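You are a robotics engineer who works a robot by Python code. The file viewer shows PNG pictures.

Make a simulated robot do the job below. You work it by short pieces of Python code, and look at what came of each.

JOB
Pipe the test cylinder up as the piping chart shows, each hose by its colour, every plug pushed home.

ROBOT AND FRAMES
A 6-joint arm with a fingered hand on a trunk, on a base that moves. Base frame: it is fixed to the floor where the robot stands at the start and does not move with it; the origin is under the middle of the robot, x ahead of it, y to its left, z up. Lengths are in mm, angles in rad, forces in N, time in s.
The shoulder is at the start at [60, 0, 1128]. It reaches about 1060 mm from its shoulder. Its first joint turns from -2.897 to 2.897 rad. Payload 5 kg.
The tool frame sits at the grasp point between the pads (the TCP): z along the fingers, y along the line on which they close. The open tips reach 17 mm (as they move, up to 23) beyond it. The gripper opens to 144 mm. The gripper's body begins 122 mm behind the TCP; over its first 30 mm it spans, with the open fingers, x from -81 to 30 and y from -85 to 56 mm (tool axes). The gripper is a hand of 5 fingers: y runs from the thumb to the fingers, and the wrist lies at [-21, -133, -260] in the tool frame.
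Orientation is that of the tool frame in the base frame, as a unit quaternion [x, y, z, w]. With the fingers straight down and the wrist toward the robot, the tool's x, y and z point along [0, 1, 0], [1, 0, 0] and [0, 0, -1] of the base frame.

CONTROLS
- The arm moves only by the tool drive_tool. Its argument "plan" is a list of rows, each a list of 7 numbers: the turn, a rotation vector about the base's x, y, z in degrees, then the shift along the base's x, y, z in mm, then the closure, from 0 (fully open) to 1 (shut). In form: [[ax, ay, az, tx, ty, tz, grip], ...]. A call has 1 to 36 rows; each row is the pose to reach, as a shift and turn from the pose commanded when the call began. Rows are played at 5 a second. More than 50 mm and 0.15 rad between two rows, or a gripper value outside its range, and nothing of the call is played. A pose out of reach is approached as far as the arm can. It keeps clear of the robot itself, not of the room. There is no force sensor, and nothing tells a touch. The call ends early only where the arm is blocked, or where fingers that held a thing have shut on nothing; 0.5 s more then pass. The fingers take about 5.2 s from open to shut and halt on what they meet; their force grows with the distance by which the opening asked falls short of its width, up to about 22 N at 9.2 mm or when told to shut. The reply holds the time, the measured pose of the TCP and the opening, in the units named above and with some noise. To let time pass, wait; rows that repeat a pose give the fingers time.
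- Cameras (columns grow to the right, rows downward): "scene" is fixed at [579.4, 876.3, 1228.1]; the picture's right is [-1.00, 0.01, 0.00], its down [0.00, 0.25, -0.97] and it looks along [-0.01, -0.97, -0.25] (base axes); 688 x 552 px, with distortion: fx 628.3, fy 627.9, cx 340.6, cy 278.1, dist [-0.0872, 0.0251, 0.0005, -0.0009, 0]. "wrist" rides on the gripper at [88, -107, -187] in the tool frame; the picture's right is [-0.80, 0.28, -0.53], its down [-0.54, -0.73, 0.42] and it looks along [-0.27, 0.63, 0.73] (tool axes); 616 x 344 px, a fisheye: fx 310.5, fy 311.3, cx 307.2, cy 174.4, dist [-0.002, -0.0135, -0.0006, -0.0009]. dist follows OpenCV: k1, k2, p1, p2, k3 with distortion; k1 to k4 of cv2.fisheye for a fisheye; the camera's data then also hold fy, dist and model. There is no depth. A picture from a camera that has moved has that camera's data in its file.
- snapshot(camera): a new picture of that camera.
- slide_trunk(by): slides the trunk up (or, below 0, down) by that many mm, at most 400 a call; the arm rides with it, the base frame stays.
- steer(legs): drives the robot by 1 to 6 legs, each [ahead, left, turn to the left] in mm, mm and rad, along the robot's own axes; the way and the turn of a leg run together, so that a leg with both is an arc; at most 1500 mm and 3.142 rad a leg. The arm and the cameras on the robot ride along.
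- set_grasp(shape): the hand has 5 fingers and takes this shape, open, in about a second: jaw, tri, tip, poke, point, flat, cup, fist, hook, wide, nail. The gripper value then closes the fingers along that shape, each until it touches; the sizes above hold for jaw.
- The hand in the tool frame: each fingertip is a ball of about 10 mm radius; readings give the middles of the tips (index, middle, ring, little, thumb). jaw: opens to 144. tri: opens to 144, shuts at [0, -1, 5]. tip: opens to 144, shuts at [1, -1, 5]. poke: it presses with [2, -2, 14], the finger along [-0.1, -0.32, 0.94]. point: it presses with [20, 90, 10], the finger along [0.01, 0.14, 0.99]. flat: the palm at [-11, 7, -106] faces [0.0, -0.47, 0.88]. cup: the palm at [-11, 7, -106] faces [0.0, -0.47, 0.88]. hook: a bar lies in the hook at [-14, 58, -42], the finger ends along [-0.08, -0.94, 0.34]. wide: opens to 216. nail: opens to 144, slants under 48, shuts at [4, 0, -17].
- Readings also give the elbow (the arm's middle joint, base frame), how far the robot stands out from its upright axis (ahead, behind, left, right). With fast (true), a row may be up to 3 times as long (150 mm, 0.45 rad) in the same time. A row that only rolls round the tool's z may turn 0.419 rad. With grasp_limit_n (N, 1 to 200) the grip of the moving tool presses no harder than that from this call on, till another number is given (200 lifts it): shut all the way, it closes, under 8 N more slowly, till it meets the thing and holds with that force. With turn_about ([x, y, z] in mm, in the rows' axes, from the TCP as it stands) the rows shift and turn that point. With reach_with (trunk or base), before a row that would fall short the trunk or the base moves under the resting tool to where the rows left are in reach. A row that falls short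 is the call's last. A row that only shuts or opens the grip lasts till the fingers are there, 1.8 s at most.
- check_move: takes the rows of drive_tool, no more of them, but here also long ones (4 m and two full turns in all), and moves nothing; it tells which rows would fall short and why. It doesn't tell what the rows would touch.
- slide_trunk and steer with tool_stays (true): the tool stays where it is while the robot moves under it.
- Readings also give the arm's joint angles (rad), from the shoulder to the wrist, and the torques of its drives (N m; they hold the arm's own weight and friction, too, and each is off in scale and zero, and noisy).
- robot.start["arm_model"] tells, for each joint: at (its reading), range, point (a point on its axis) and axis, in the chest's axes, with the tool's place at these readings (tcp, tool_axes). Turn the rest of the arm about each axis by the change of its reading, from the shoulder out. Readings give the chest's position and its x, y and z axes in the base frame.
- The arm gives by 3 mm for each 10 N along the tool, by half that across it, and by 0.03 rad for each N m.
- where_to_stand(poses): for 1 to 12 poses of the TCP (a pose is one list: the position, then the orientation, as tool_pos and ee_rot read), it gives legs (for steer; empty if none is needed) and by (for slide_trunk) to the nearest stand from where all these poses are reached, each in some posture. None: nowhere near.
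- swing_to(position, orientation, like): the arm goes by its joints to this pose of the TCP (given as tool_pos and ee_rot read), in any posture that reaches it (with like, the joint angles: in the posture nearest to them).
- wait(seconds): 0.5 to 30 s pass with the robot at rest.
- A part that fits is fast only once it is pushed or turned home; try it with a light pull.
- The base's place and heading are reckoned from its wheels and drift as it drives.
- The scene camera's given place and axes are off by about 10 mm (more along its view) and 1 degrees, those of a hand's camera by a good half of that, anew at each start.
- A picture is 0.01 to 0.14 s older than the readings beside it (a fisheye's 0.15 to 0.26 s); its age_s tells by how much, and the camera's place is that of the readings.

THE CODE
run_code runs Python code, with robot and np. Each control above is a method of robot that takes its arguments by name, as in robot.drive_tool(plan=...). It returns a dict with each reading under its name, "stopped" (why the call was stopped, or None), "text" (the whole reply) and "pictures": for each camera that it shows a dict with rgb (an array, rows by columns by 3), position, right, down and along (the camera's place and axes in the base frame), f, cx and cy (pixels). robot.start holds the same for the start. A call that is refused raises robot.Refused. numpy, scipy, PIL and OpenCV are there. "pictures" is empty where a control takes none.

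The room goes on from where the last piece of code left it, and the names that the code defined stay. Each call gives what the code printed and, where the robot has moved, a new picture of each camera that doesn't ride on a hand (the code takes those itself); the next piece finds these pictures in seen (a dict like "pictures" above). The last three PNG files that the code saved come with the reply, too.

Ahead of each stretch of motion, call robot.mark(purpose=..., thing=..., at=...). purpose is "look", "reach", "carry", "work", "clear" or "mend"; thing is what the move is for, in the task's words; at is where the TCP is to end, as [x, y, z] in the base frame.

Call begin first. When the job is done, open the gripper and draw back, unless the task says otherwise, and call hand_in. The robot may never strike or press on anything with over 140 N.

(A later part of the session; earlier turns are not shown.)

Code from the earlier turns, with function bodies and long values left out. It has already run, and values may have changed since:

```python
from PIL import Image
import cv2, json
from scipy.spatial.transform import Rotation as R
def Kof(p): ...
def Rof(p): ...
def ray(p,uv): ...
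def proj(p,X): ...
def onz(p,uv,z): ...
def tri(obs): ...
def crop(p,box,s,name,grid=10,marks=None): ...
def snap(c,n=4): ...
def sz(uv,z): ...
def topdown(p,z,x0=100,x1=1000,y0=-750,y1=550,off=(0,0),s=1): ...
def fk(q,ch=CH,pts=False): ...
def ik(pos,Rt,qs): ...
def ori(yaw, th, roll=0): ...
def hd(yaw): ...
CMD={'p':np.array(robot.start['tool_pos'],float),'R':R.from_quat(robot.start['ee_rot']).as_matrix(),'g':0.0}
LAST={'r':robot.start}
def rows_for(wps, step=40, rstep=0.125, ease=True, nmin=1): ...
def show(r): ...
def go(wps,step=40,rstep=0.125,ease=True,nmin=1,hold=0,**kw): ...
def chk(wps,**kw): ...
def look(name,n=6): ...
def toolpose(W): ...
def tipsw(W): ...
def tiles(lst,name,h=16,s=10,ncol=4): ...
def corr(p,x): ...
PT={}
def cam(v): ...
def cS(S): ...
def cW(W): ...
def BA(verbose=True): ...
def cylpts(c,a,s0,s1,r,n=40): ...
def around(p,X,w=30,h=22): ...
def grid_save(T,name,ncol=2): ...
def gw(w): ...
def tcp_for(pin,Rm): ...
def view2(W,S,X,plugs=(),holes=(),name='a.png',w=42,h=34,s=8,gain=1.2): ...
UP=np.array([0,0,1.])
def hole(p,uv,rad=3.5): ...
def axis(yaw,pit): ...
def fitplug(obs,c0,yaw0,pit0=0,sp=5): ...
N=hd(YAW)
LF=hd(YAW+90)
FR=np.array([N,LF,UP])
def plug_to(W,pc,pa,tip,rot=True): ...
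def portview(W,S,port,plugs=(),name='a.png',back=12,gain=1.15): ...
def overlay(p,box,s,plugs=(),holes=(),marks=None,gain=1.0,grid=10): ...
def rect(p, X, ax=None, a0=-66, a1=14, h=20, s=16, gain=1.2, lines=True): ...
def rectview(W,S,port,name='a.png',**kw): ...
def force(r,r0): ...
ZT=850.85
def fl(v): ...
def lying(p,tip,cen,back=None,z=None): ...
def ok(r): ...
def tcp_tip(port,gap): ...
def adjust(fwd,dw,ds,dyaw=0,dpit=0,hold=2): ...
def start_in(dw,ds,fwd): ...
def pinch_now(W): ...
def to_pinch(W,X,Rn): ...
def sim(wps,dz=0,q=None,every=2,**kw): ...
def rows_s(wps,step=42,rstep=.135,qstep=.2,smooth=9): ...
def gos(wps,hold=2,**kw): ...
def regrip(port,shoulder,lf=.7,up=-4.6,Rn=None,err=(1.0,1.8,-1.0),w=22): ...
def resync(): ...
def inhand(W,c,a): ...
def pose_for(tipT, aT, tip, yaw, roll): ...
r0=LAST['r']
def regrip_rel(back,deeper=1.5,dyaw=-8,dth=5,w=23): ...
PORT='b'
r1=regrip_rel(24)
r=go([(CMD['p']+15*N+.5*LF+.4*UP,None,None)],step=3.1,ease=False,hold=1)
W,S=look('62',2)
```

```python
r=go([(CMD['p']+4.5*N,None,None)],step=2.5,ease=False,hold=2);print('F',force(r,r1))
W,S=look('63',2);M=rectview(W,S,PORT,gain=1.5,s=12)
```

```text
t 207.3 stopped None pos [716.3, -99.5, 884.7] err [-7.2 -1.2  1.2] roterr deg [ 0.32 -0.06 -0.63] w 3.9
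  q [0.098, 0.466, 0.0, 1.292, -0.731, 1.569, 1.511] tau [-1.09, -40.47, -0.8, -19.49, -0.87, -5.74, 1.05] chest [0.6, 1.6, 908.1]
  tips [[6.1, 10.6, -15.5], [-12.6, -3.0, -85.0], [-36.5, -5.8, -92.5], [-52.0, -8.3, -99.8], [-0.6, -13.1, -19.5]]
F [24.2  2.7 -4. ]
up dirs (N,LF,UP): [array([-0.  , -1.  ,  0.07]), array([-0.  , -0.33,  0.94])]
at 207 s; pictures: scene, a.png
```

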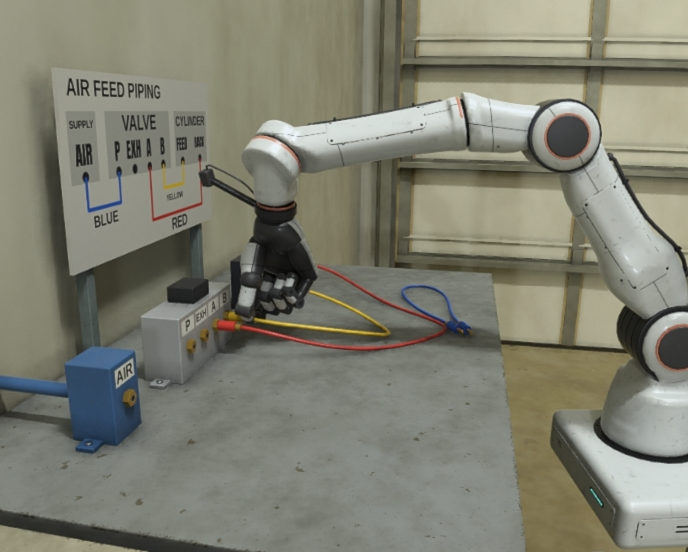

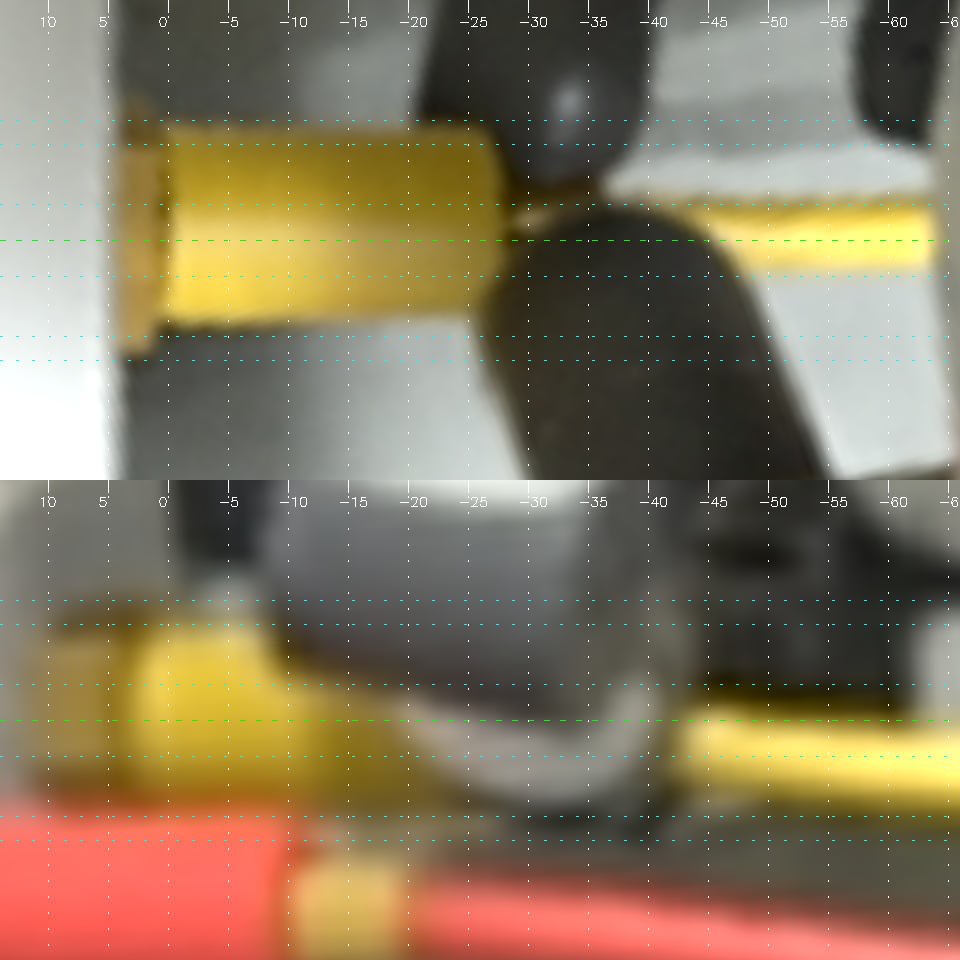

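```python
robot.mark(purpose='work',thing='light pull on the yellow plug in valve port B',at=fl(np.array(LAST['r']['tool_pos'])-5*N))
r=go([(CMD['p']-18*N-.4*LF,None,None)],step=6,ease=False,hold=2);print('F',force(r,r1))
W,S=look('64',5);M=rectview(W,S,PORT,gain=1.5,s=12)
Image.fromarray(topdown(cS(S),ZT+4,200,600,-550,0,s=2)).save('b.png')
crop(W,(0,0,616,344),2,'c.png',0)
```

```text
t 208.8 stopped None pos [708.1, -96.5, 885.0] err [ 2.3 -1.7  1.5] roterr deg [ 0.14  0.1  -0.01] w 1.6
  q [0.094, 0.429, 0.0, 1.339, -0.728, 1.552, 1.511] tau [-1.22, -38.81, -0.65, -11.39, -0.38, 0.38, -0.22] chest [1.0, -0.4, 908.2]
  tips [[5.3, 8.1, -17.1], [-12.6, -3.0, -85.0], [-36.5, -5.8, -92.5], [-52.0, -8.3, -99.8], [3.0, -11.6, -18.4]]
F [-5.5  0.7 -1.1]
up dirs (N,LF,UP): [array([ 0.  , -1.  ,  0.08]), array([-0.  , -0.33,  0.94])]
at 209 s; pictures: scene, a.png, b.png, c.png
```

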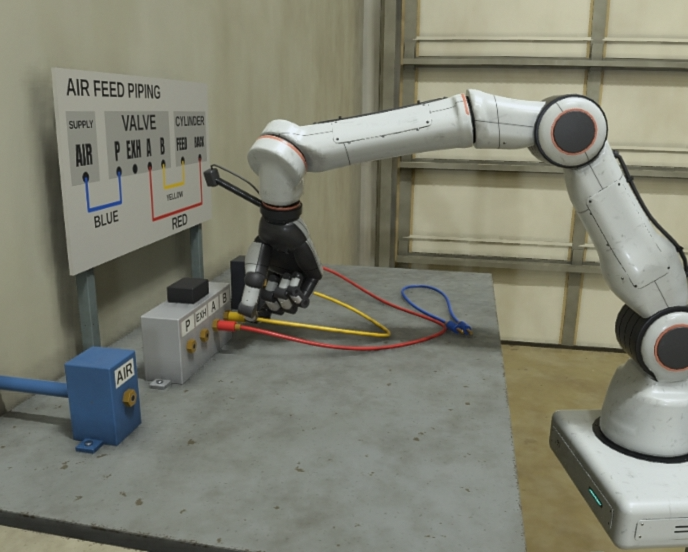

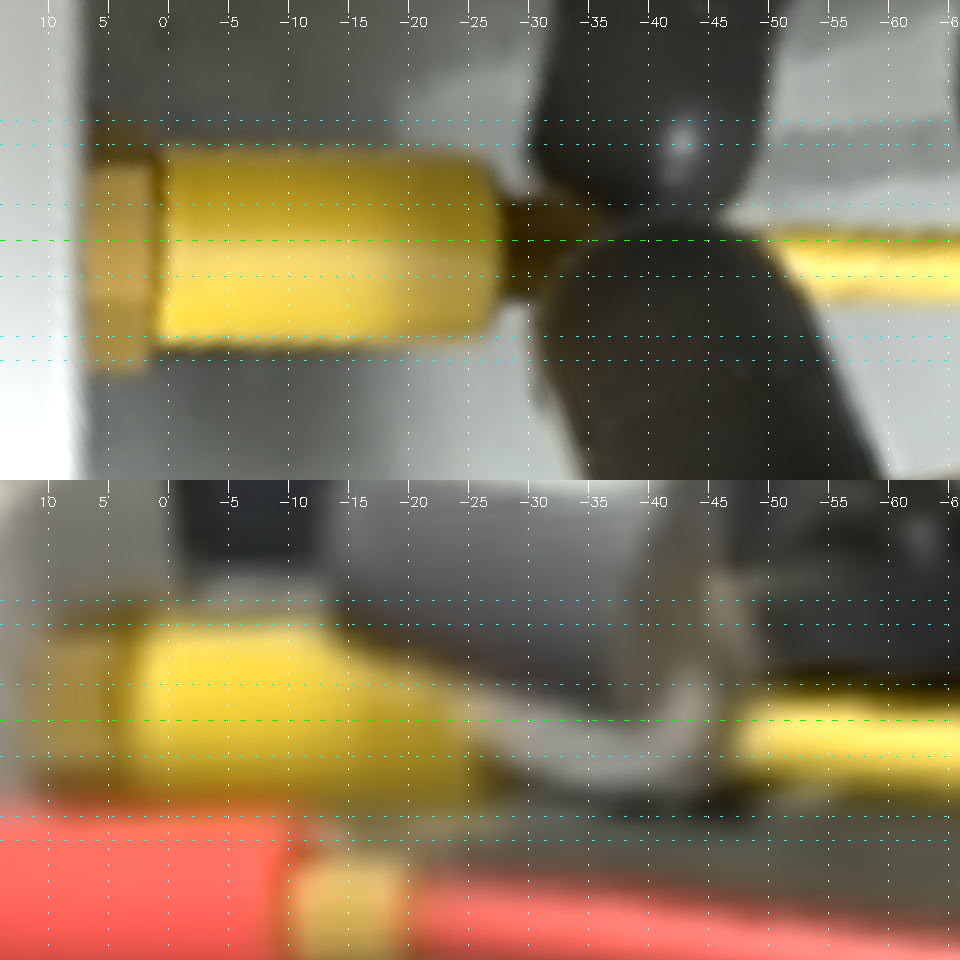

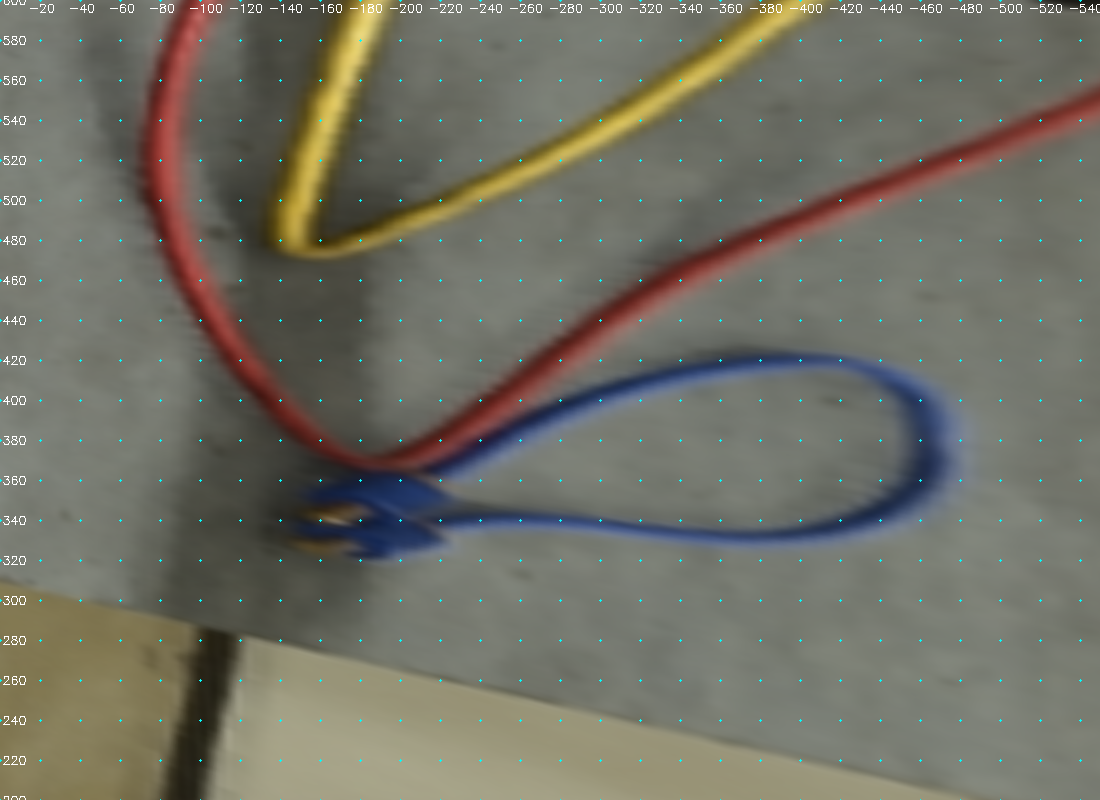

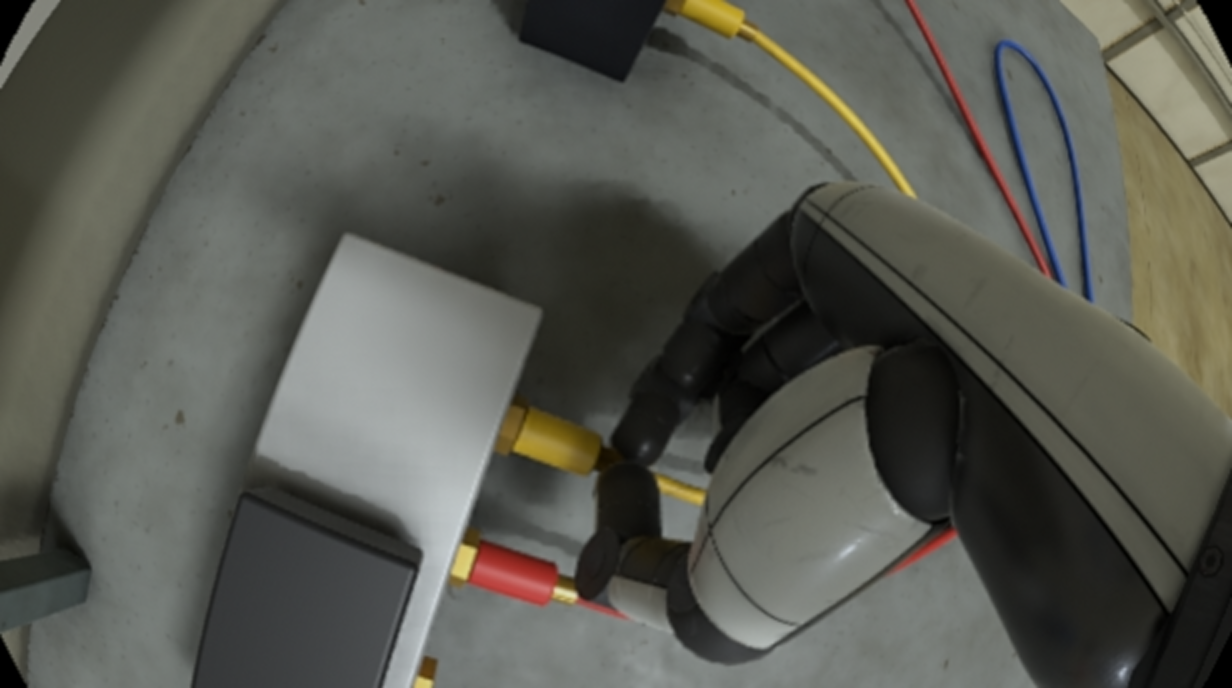

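```python
Wc,Sc=cW(W),cS(S)
def mask(p,col):
    a=p['rgb'].astype(np.float32)
    return {'r':a[...,0]-np.maximum(a[...,1],a[...,2]),'b':a[...,2]-np.maximum(a[...,0],a[...,1])}[col]
mS,mW=mask(Sc,'r'),mask(Wc,'r')
for u in range(330,445,10):
    col=mS[262:int(266+(u-330)*.5+14),u];v=262+np.argmax(col);w=np.clip(mS[v-3:v+4,u],0,None);v=(w*np.arange(v-3,v+4)).sum()/w.sum()
    zs=np.arange(852,905,.5);X=np.array([onz(Sc,(u,v),z) for z in zs]);uv=proj(Wc,X).astype(np.float32)
    sc=cv2.remap(mW,uv[:,:1].copy(),uv[:,1:].copy(),cv2.INTER_LINEAR)[:,0];i=np.argmax(sc);print(u,round(v,1),np.round(X[i]),round(float(sc[i])),np.round(X[4]))
Image.fromarray(topdown(Wc,ZT+3,200,600,-600,-100,s=2)).save('b.png')
```

```text
330 270.3 [ 575. -616.  852.] 0 [ 575. -608.  854.]
340 275.3 [ 556. -386.  900.] 69 [ 551. -560.  854.]
350 281.2 [ 533. -419.  878.] 72 [ 529. -506.  854.]
360 287.4 [ 515. -351.  883.] 77 [ 509. -454.  854.]
370 293.4 [ 493. -370.  864.] 78 [ 490. -406.  854.]
380 299.0 [ 474. -340.  862.] 76 [ 472. -365.  854.]
390 303.8 [ 454. -329.  854.] 77 [ 454. -331.  854.]
400 307.9 [ 437. -299.  856.] 74 [ 437. -304.  854.]
410 311.4 [ 419. -283.  854.] 74 [ 419. -281.  854.]
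420 314.9 [ 402. -262.  853.] 75 [ 403. -259.  854.]
430 318.7 [ 386. -242.  852.] 1 [ 387. -236.  854.]
440 323.3 [ 379. -175.  866.] 0 [ 372. -209.  854.]
at 209 s; pictures: b.png
```

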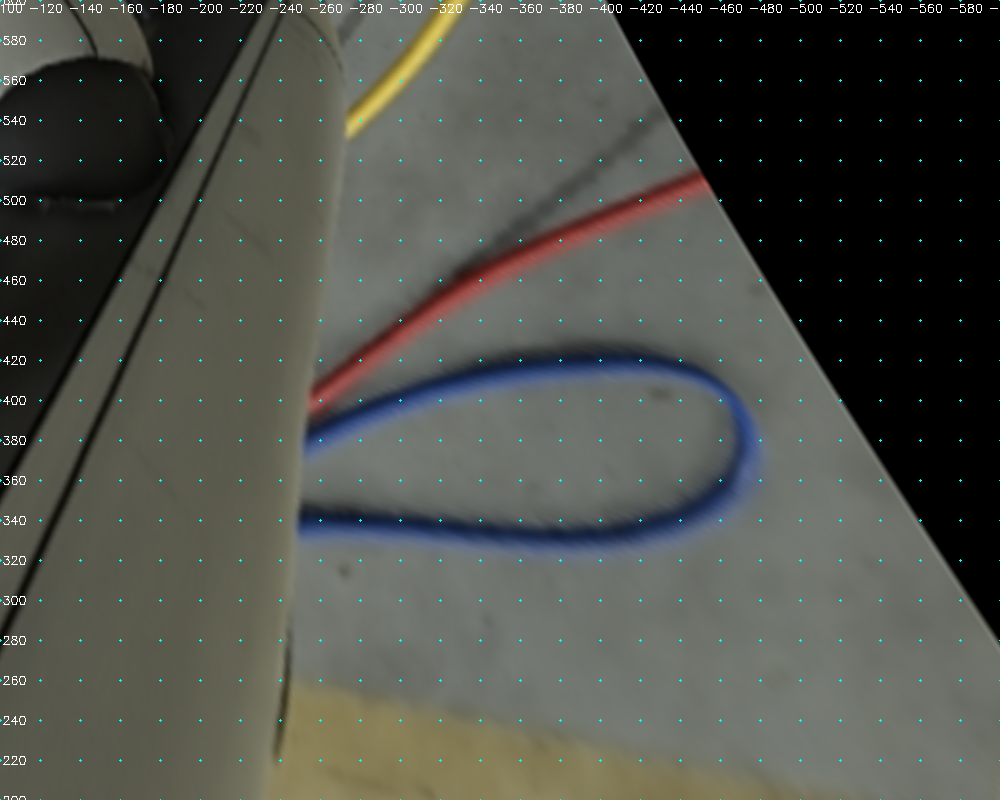

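```python
BIAS=np.array([.5,-1.2,.6])
hp=np.array([419,-385,ZT+10]);Rg=ori(92,3);pg=tcp_for(hp,Rg)
p0=CMD['p']+2.5*N
wp=[(p0+45*UP-12*N-10*LF,None,None),((560,-230,960),ori(40,8,12),gw(32)),(pg+55*UP,Rg,None),(pg+22*UP,Rg,gw(24))]
rows,end,e=rows_s(wp)
if e<1 and len(rows)<34:
    robot.mark(purpose='clear',thing='yellow plug in valve port B',at=fl(CMD['p']+45*UP))
    r=go([(p0,None,gw(30))],hold=3)
    robot.mark(purpose='reach',thing='blue hose, to draw its first plug clear of the second',at=fl(pg+BIAS))
    r=gos(wp)
    W,S=look('65',3);t=tipsw(W);print(t)
    Image.fromarray(topdown(cW(W),ZT+3,250,550,-550,-100,s=2)).save('a.png');crop(W,(0,0,616,344),2,'b.png',0)
```

```text
rows 22 ik err 0.0 qmin [ 0.09 -0.04  0.    1.3  -0.76  1.04 -1.77] qmax [1.08 0.43 0.   1.84 0.39 1.65 1.52] end [ 1.08  0.15  0.    1.84  0.39  1.19 -1.77]
t 210.0 stopped None pos [708.3, -95.4, 884.3] err [ 0.  -0.1  0.8] roterr deg [0.16 0.21 0.02] w 30.8
  q [0.094, 0.433, 0.0, 1.337, -0.728, 1.552, 1.511] tau [-0.45, -40.22, -0.73, -13.16, -0.67, -0.89, 0.13] chest [0.7, -0.2, 908.2]
  tips [[3.6, 26.3, -15.9], [-12.1, -5.9, -66.9], [-34.7, -9.7, -79.4], [-50.7, -12.3, -88.1], [2.6, -27.2, -17.7]]
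rows 22 ik err 0.0 qmin [ 0.09 -0.04  0.    1.29 -0.76  1.04 -1.77] qmax [1.08 0.44 0.   1.84 0.39 1.65 1.52] end [ 1.08  0.15  0.    1.84  0.39  1.19 -1.77]
t 215.5 stopped None pos [418.3, -386.6, 866.4] err [-0.3 -0.9  1.9] roterr deg [ 0.24  0.28 -0.05] w 23.3
  q [1.08, 0.147, 0.0, 1.834, 0.386, 1.196, -1.766] tau [-0.36, -30.76, -0.95, -13.2, 1.73, 0.22, 0.15] chest [1.1, -0.4, 906.4]
  tips [[3.3, 23.3, -15.0], [-13.5, -4.5, -66.6], [-34.7, -9.7, -79.4], [-50.7, -12.3, -88.1], [3.1, -23.6, -17.3]]
[[ 441.574 -383.36   881.453]
 [ 394.724 -385.287  883.958]]
at 216 s; pictures: scene, a.png, b.png
```

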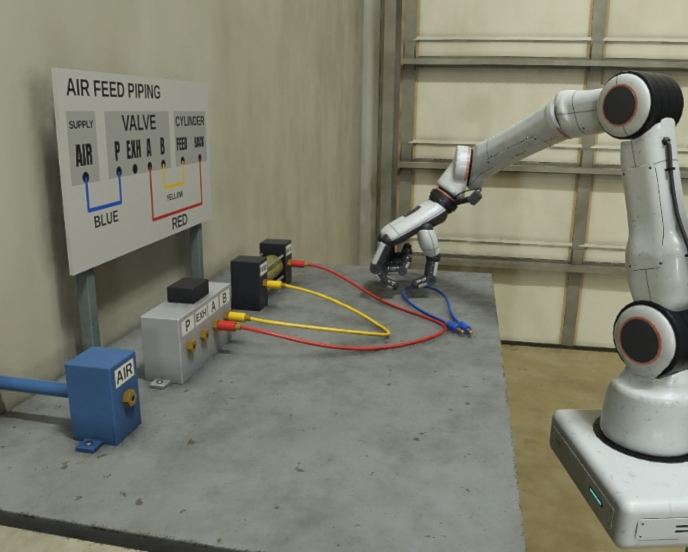

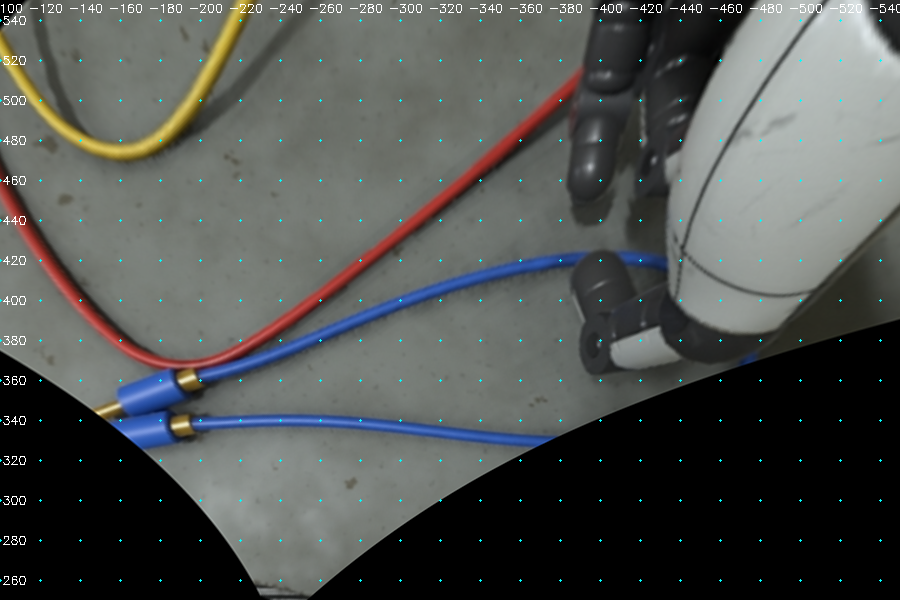

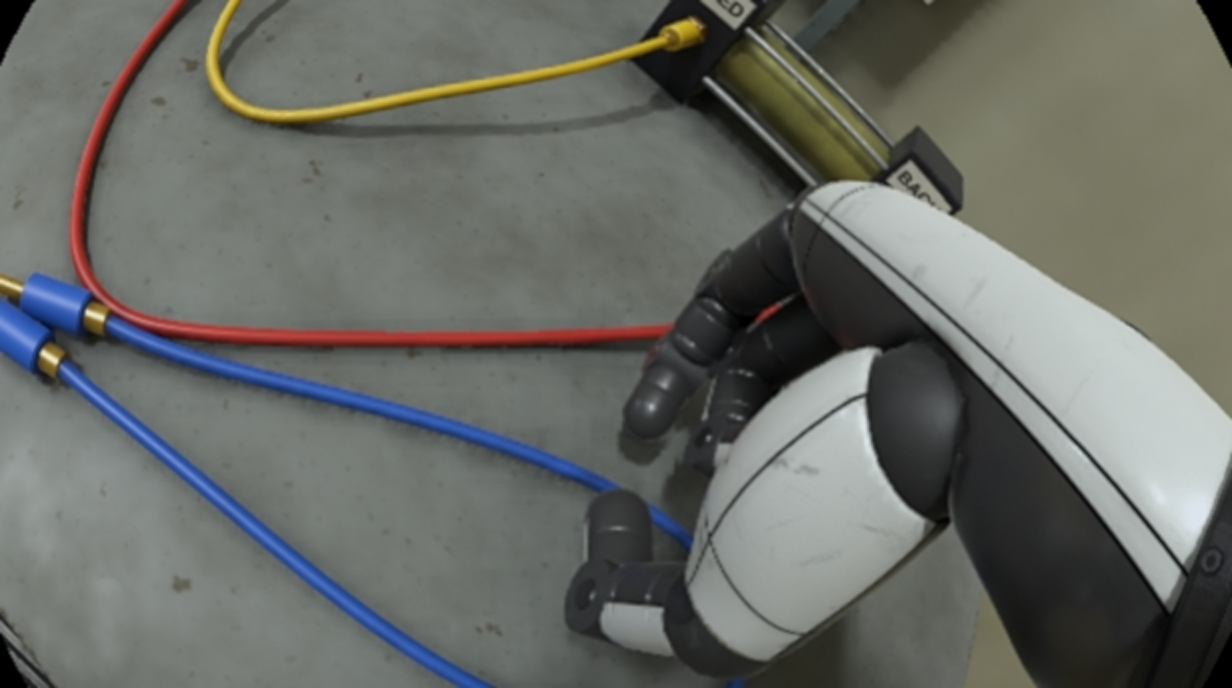

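```python
r0=LAST['r'];pg=CMD['p']+[2.3,0,-22.6]
r=go([(pg+10*UP,None,None),(pg,None,None)],step=6,ease=False,hold=1);Fz=force(r,r0);print('F',Fz,tipsw({'r':r}))
if tipsw({'r':r}).mean(0)[2]>862 or Fz[2]>-1:
    r=go([(pg-1.5*UP,None,None)],ease=False,hold=1);print('F',force(r,r0),tipsw({'r':r}))
r=go([(CMD['p'],None,1.0)],hold=2);print('F',force(r,r0),tipsw({'r':r}))
W,S=look('66',2);view2(W,S,tipsw(W).mean(0),gain=1.2)
```

```text
t 216.9 stopped None pos [422.6, -386.9, 843.8] err [ 1.7 -1.2  1.9] roterr deg [ 0.24  0.12 -0.05] w 23.6
  q [1.075, 0.173, 0.0, 1.857, 0.422, 1.148, -1.785] tau [-0.33, -30.22, -0.8, -12.16, 1.39, 0.07, 0.14] chest [1.1, -0.4, 906.4]
  tips [[3.9, 23.3, -15.6], [-13.5, -4.5, -66.6], [-34.7, -9.7, -79.4], [-50.7, -12.3, -88.1], [3.1, -23.6, -17.3]]
F [-0.2 -0.  -2.4] [[ 445.814 -383.097  859.552]
 [ 398.974 -385.586  861.292]]
t 219.4 stopped None pos [422.0, -386.1, 843.4] err [ 1.1 -0.4  1.5] roterr deg [ 0.24  0.28 -0.05] w 0.0
  q [1.075, 0.173, 0.0, 1.857, 0.422, 1.147, -1.785] tau [-0.42, -31.51, -0.6, -13.07, 1.66, 0.23, 0.21] chest [1.1, -0.4, 906.4]
  tips [[4.9, 6.8, -16.4], [-12.6, -5.2, -81.1], [-34.7, -9.5, -90.7], [-52.3, -8.9, -98.9], [4.7, -10.8, -19.3]]
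F [-0.2  0.1 -0.1] [[ 428.739 -381.904  860.019]
 [ 411.175 -382.867  862.986]]
at 219 s; pictures: scene, a.png
```

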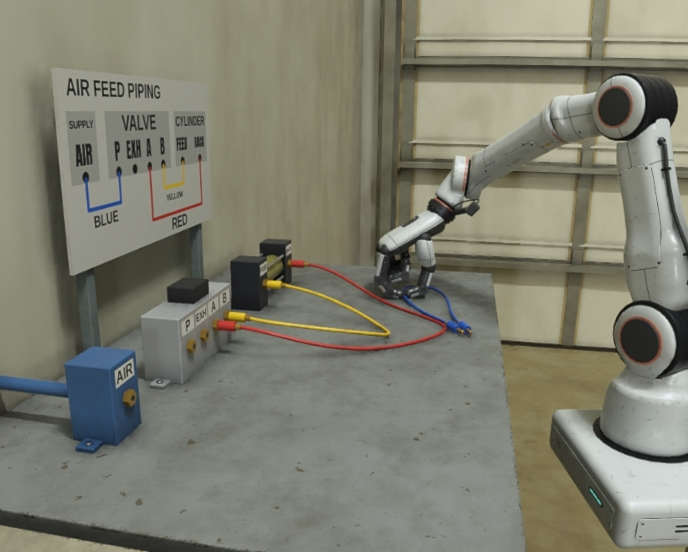

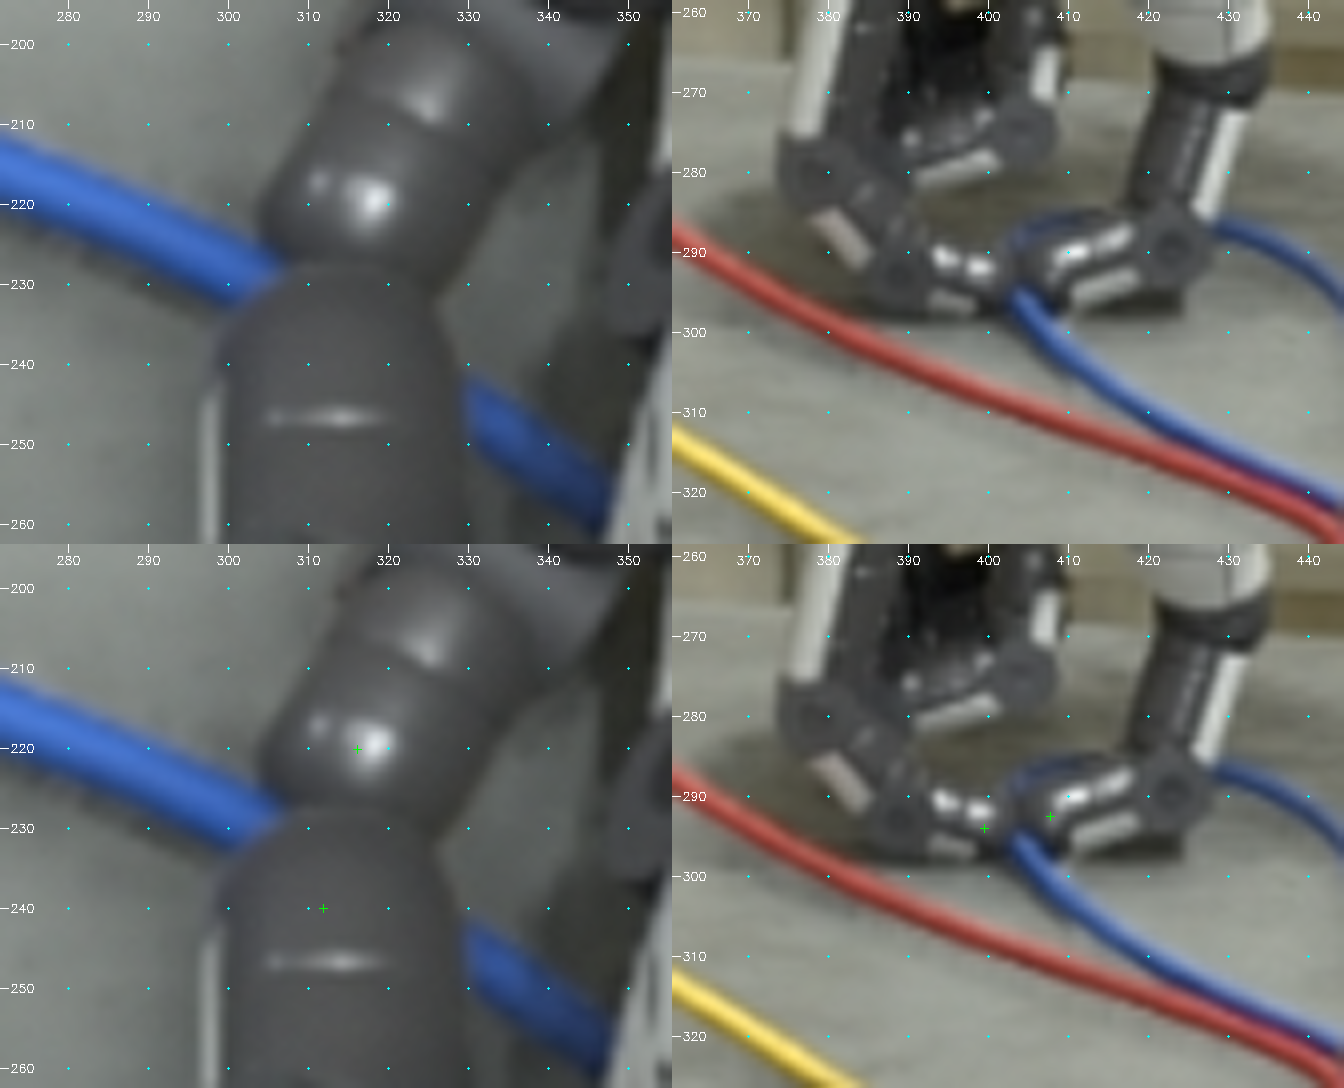

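```python
p0=CMD['p'].copy()
robot.mark(purpose='carry',thing='draw the first plug of the blue hose back into the open',at=fl(p0+[-8,-175,6]))
r=go([(p0+[0,-3,7],None,None),(p0+[-8,-60,8],None,None)],step=14,ease=False,hold=0)
if r['stopped']: resync()
W,S=look('67',2)
Image.fromarray(topdown(cW(W),ZT+3,250,550,-600,-100,s=2)).save('a.png');crop(S,(360,250,490,345),8,'b.png',10)
```

```text
t 220.9 stopped None pos [414.2, -446.1, 849.1] err [ 1.3 -0.4 -0.8] roterr deg [0.08 0.11 0.03] w 0.0
  q [1.141, 0.302, 0.0, 1.676, 0.368, 1.243, -1.831] tau [-0.61, -36.33, -0.72, -12.76, 1.72, 0.29, 0.22] chest [1.1, -0.7, 906.4]
  tips [[4.9, 6.8, -16.4], [-12.3, -2.4, -82.2], [-35.6, -5.9, -93.7], [-53.0, -7.9, -101.3], [4.7, -10.8, -19.3]]
at 221 s; pictures: scene, a.png, b.png
```

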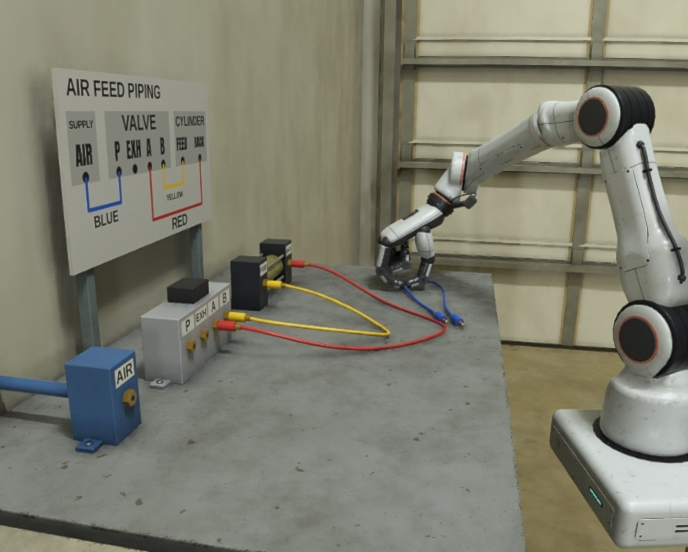

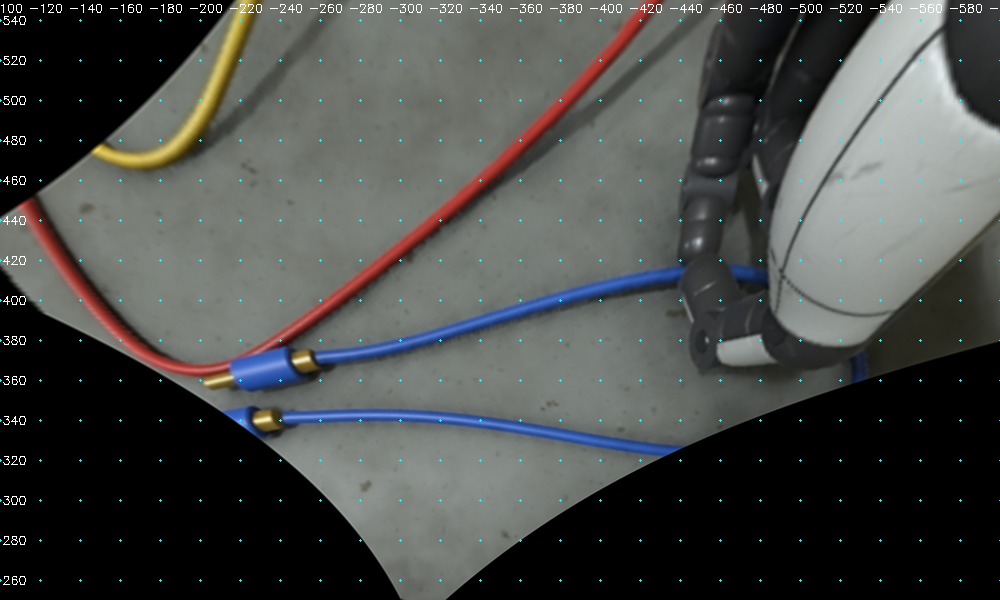

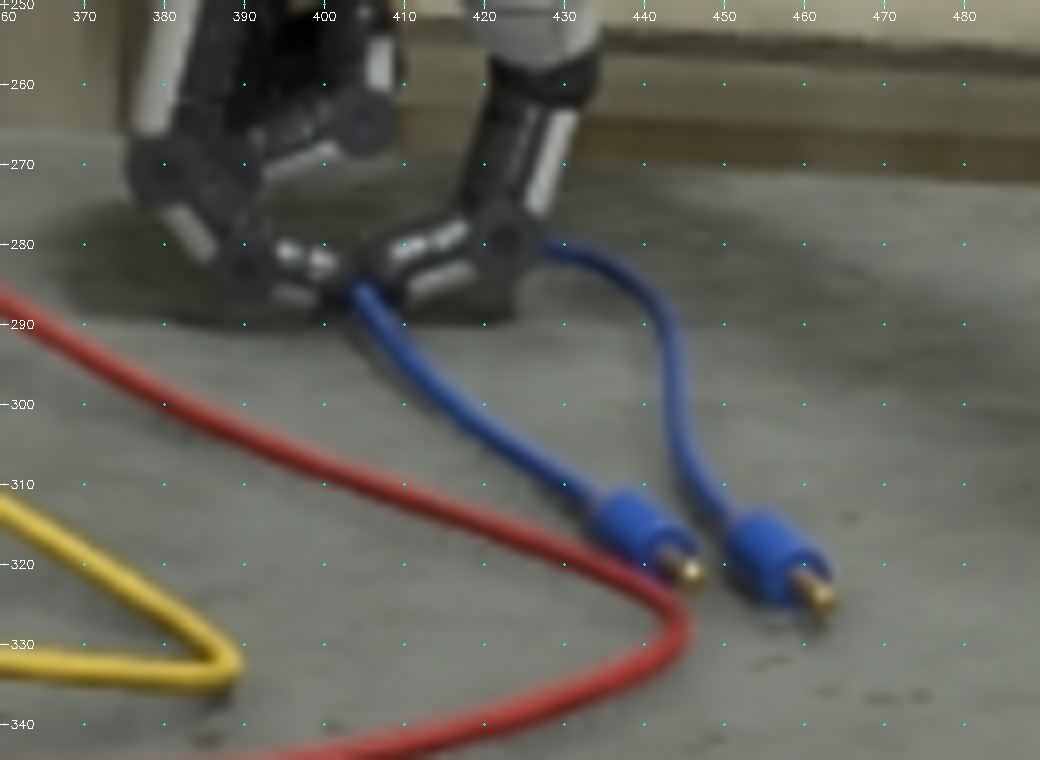

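```python
r=gos([(CMD['p']+[28,-80,4],ori(76,3),None)],step=16,hold=1)
if r['stopped']: resync()
W,S=look('68',2)
Image.fromarray(topdown(cW(W),ZT+3,250,550,-680,-180,s=2)).save('a.png');Image.fromarray(topdown(cS(S),ZT+4,250,550,-680,-180,s=2)).save('b.png')
```

```text
rows 8 ik err 0.0 qmin [ 1.14  0.3   0.    1.49  0.36  1.1  -1.83] qmax [ 1.14  0.42  0.    1.68  0.38  1.25 -1.5 ] end [ 1.14  0.42  0.    1.49  0.36  1.1  -1.5 ]
t 223.2 stopped None pos [440.9, -527.1, 854.7] err [ 0.  -1.4  0.8] roterr deg [-0.2   0.23  0.11] w 0.0
  q [1.138, 0.422, 0.0, 1.489, 0.361, 1.094, -1.492] tau [-0.79, -41.76, -0.89, -13.85, 1.62, -0.32, 0.15] chest [1.2, -0.8, 906.4]
  tips [[4.9, 6.8, -16.4], [-12.3, -2.4, -82.2], [-35.6, -5.9, -93.7], [-53.0, -7.9, -101.3], [4.7, -10.8, -19.3]]
at 223 s; pictures: scene, a.png, b.png
```

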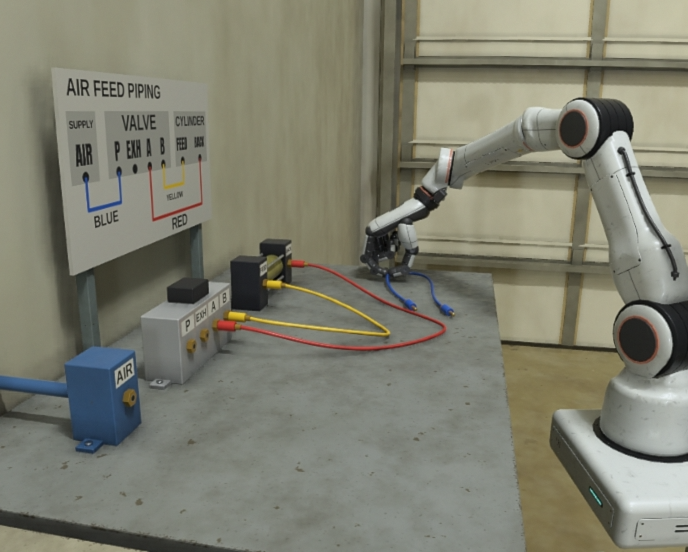

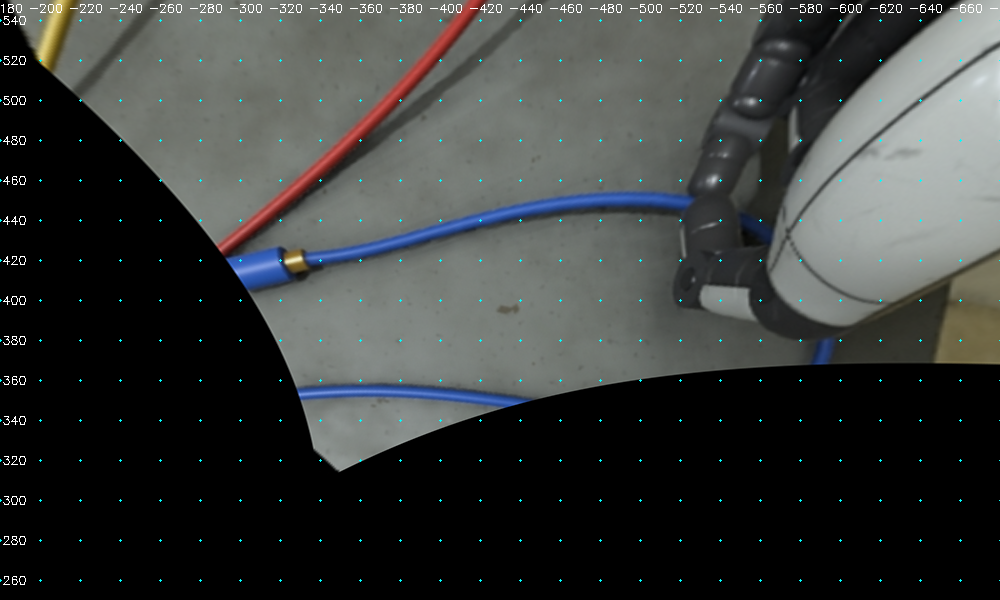

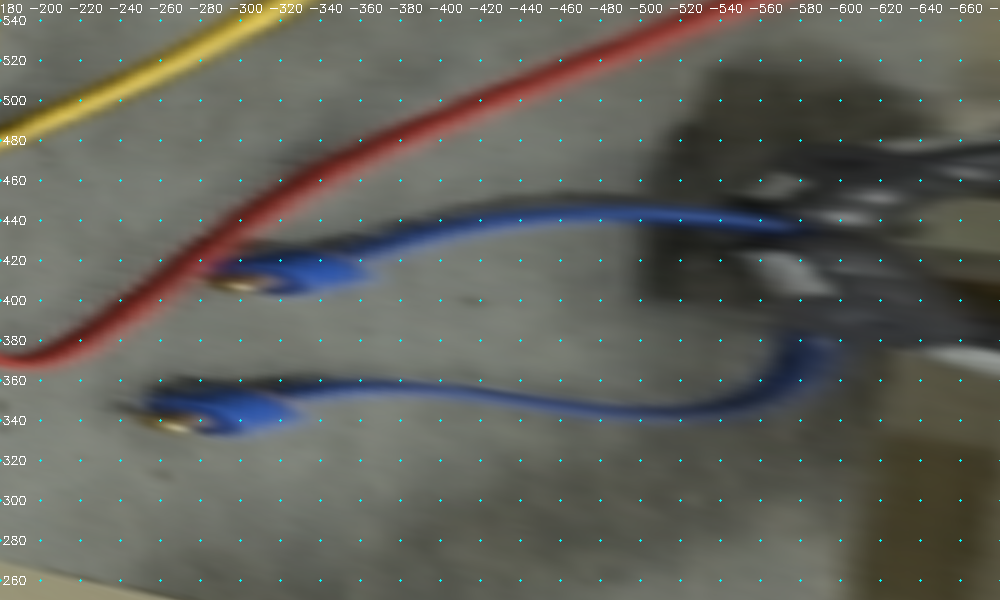

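```python
r=gos([(CMD['p']+[0,-50,0],ori(77,3),None),(CMD['p']+[0,-60,-9],ori(78,3),None)],step=16,hold=0)
if r['stopped']: resync()
robot.mark(purpose='clear',thing='blue hose',at=fl(CMD['p']+35*UP))
r=go([(CMD['p'],None,gw(27))],hold=1)
S=snap('scene',3);Image.fromarray(topdown(cS(S),ZT+4,250,550,-680,-180,s=2)).save('b.png');crop(S,(380,275,460,325),12,'a.png',10)
```

```text
rows 6 ik err 0.0 qmin [ 1.14  0.42  0.    1.23  0.31  1.1  -1.55] qmax [ 1.18  0.61  0.    1.49  0.36  1.22 -1.5 ] end [ 1.18  0.61  0.    1.23  0.31  1.22 -1.55]
t 225.0 stopped None pos [440.3, -586.1, 844.9] err [-0.6 -0.4 -0. ] roterr deg [ 0.11  0.14 -0.01] w 0.0
  q [1.18, 0.606, 0.0, 1.234, 0.307, 1.222, -1.55] tau [-0.22, -47.25, -0.81, -13.67, 1.73, -0.26, 0.11] chest [0.8, -1.3, 909.1]
  tips [[4.9, 6.8, -16.4], [-12.3, -2.4, -82.2], [-35.6, -5.9, -93.7], [-53.0, -7.9, -101.3], [4.7, -10.8, -19.3]]
t 226.4 stopped None pos [440.2, -586.1, 844.9] err [-0.7 -0.4 -0. ] roterr deg [ 0.11  0.14 -0.01] w 27.6
  q [1.18, 0.604, 0.0, 1.234, 0.307, 1.222, -1.55] tau [-0.37, -46.47, -0.64, -13.86, 1.7, -0.13, 0.19] chest [0.8, -1.4, 909.1]
  tips [[4.1, 23.6, -15.6], [-11.4, -5.5, -66.7], [-36.0, -9.7, -78.7], [-49.7, -11.7, -88.3], [2.5, -25.1, -17.7]]
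at 226 s; pictures: scene, b.png, a.png
```

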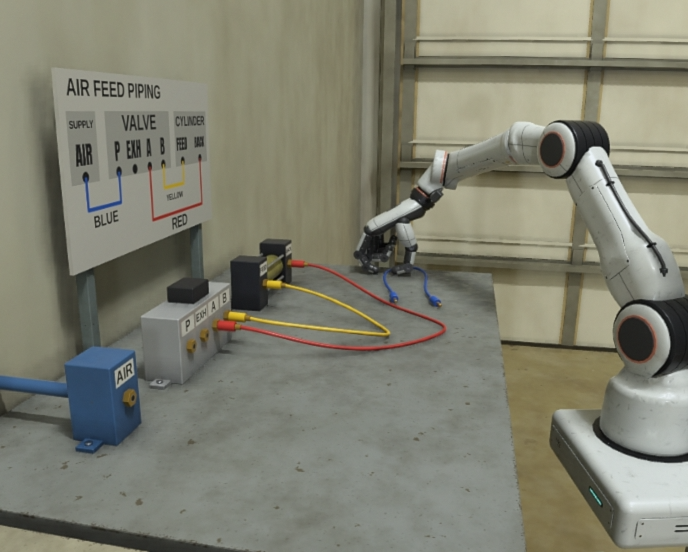

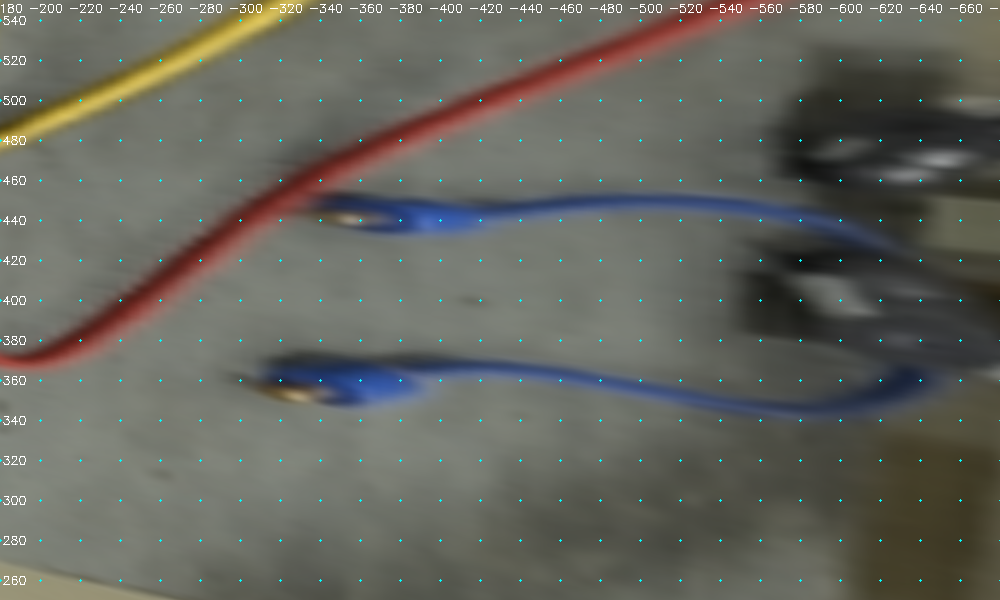

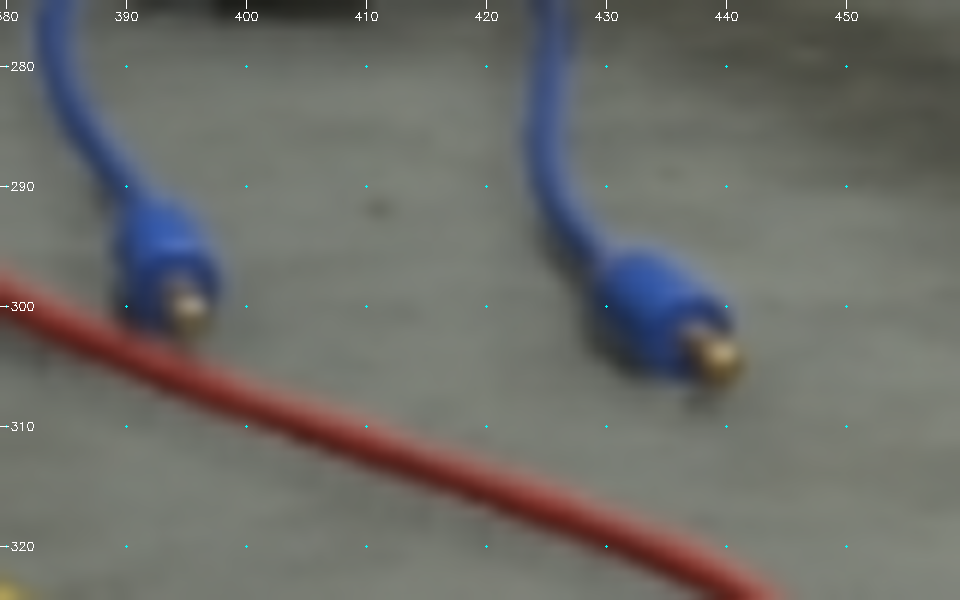

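```python
W,S=look('bq0',4)
Image.fromarray(np.clip(S['rgb'],0,255).astype(np.uint8)).resize((1376,1104),Image.BICUBIC).save('a.png')
Image.fromarray(topdown(cS(S),ZT+5,200,900,-700,300,s=1)).save('b.png')
```

```text
at 226 s; pictures: a.png, b.png
```

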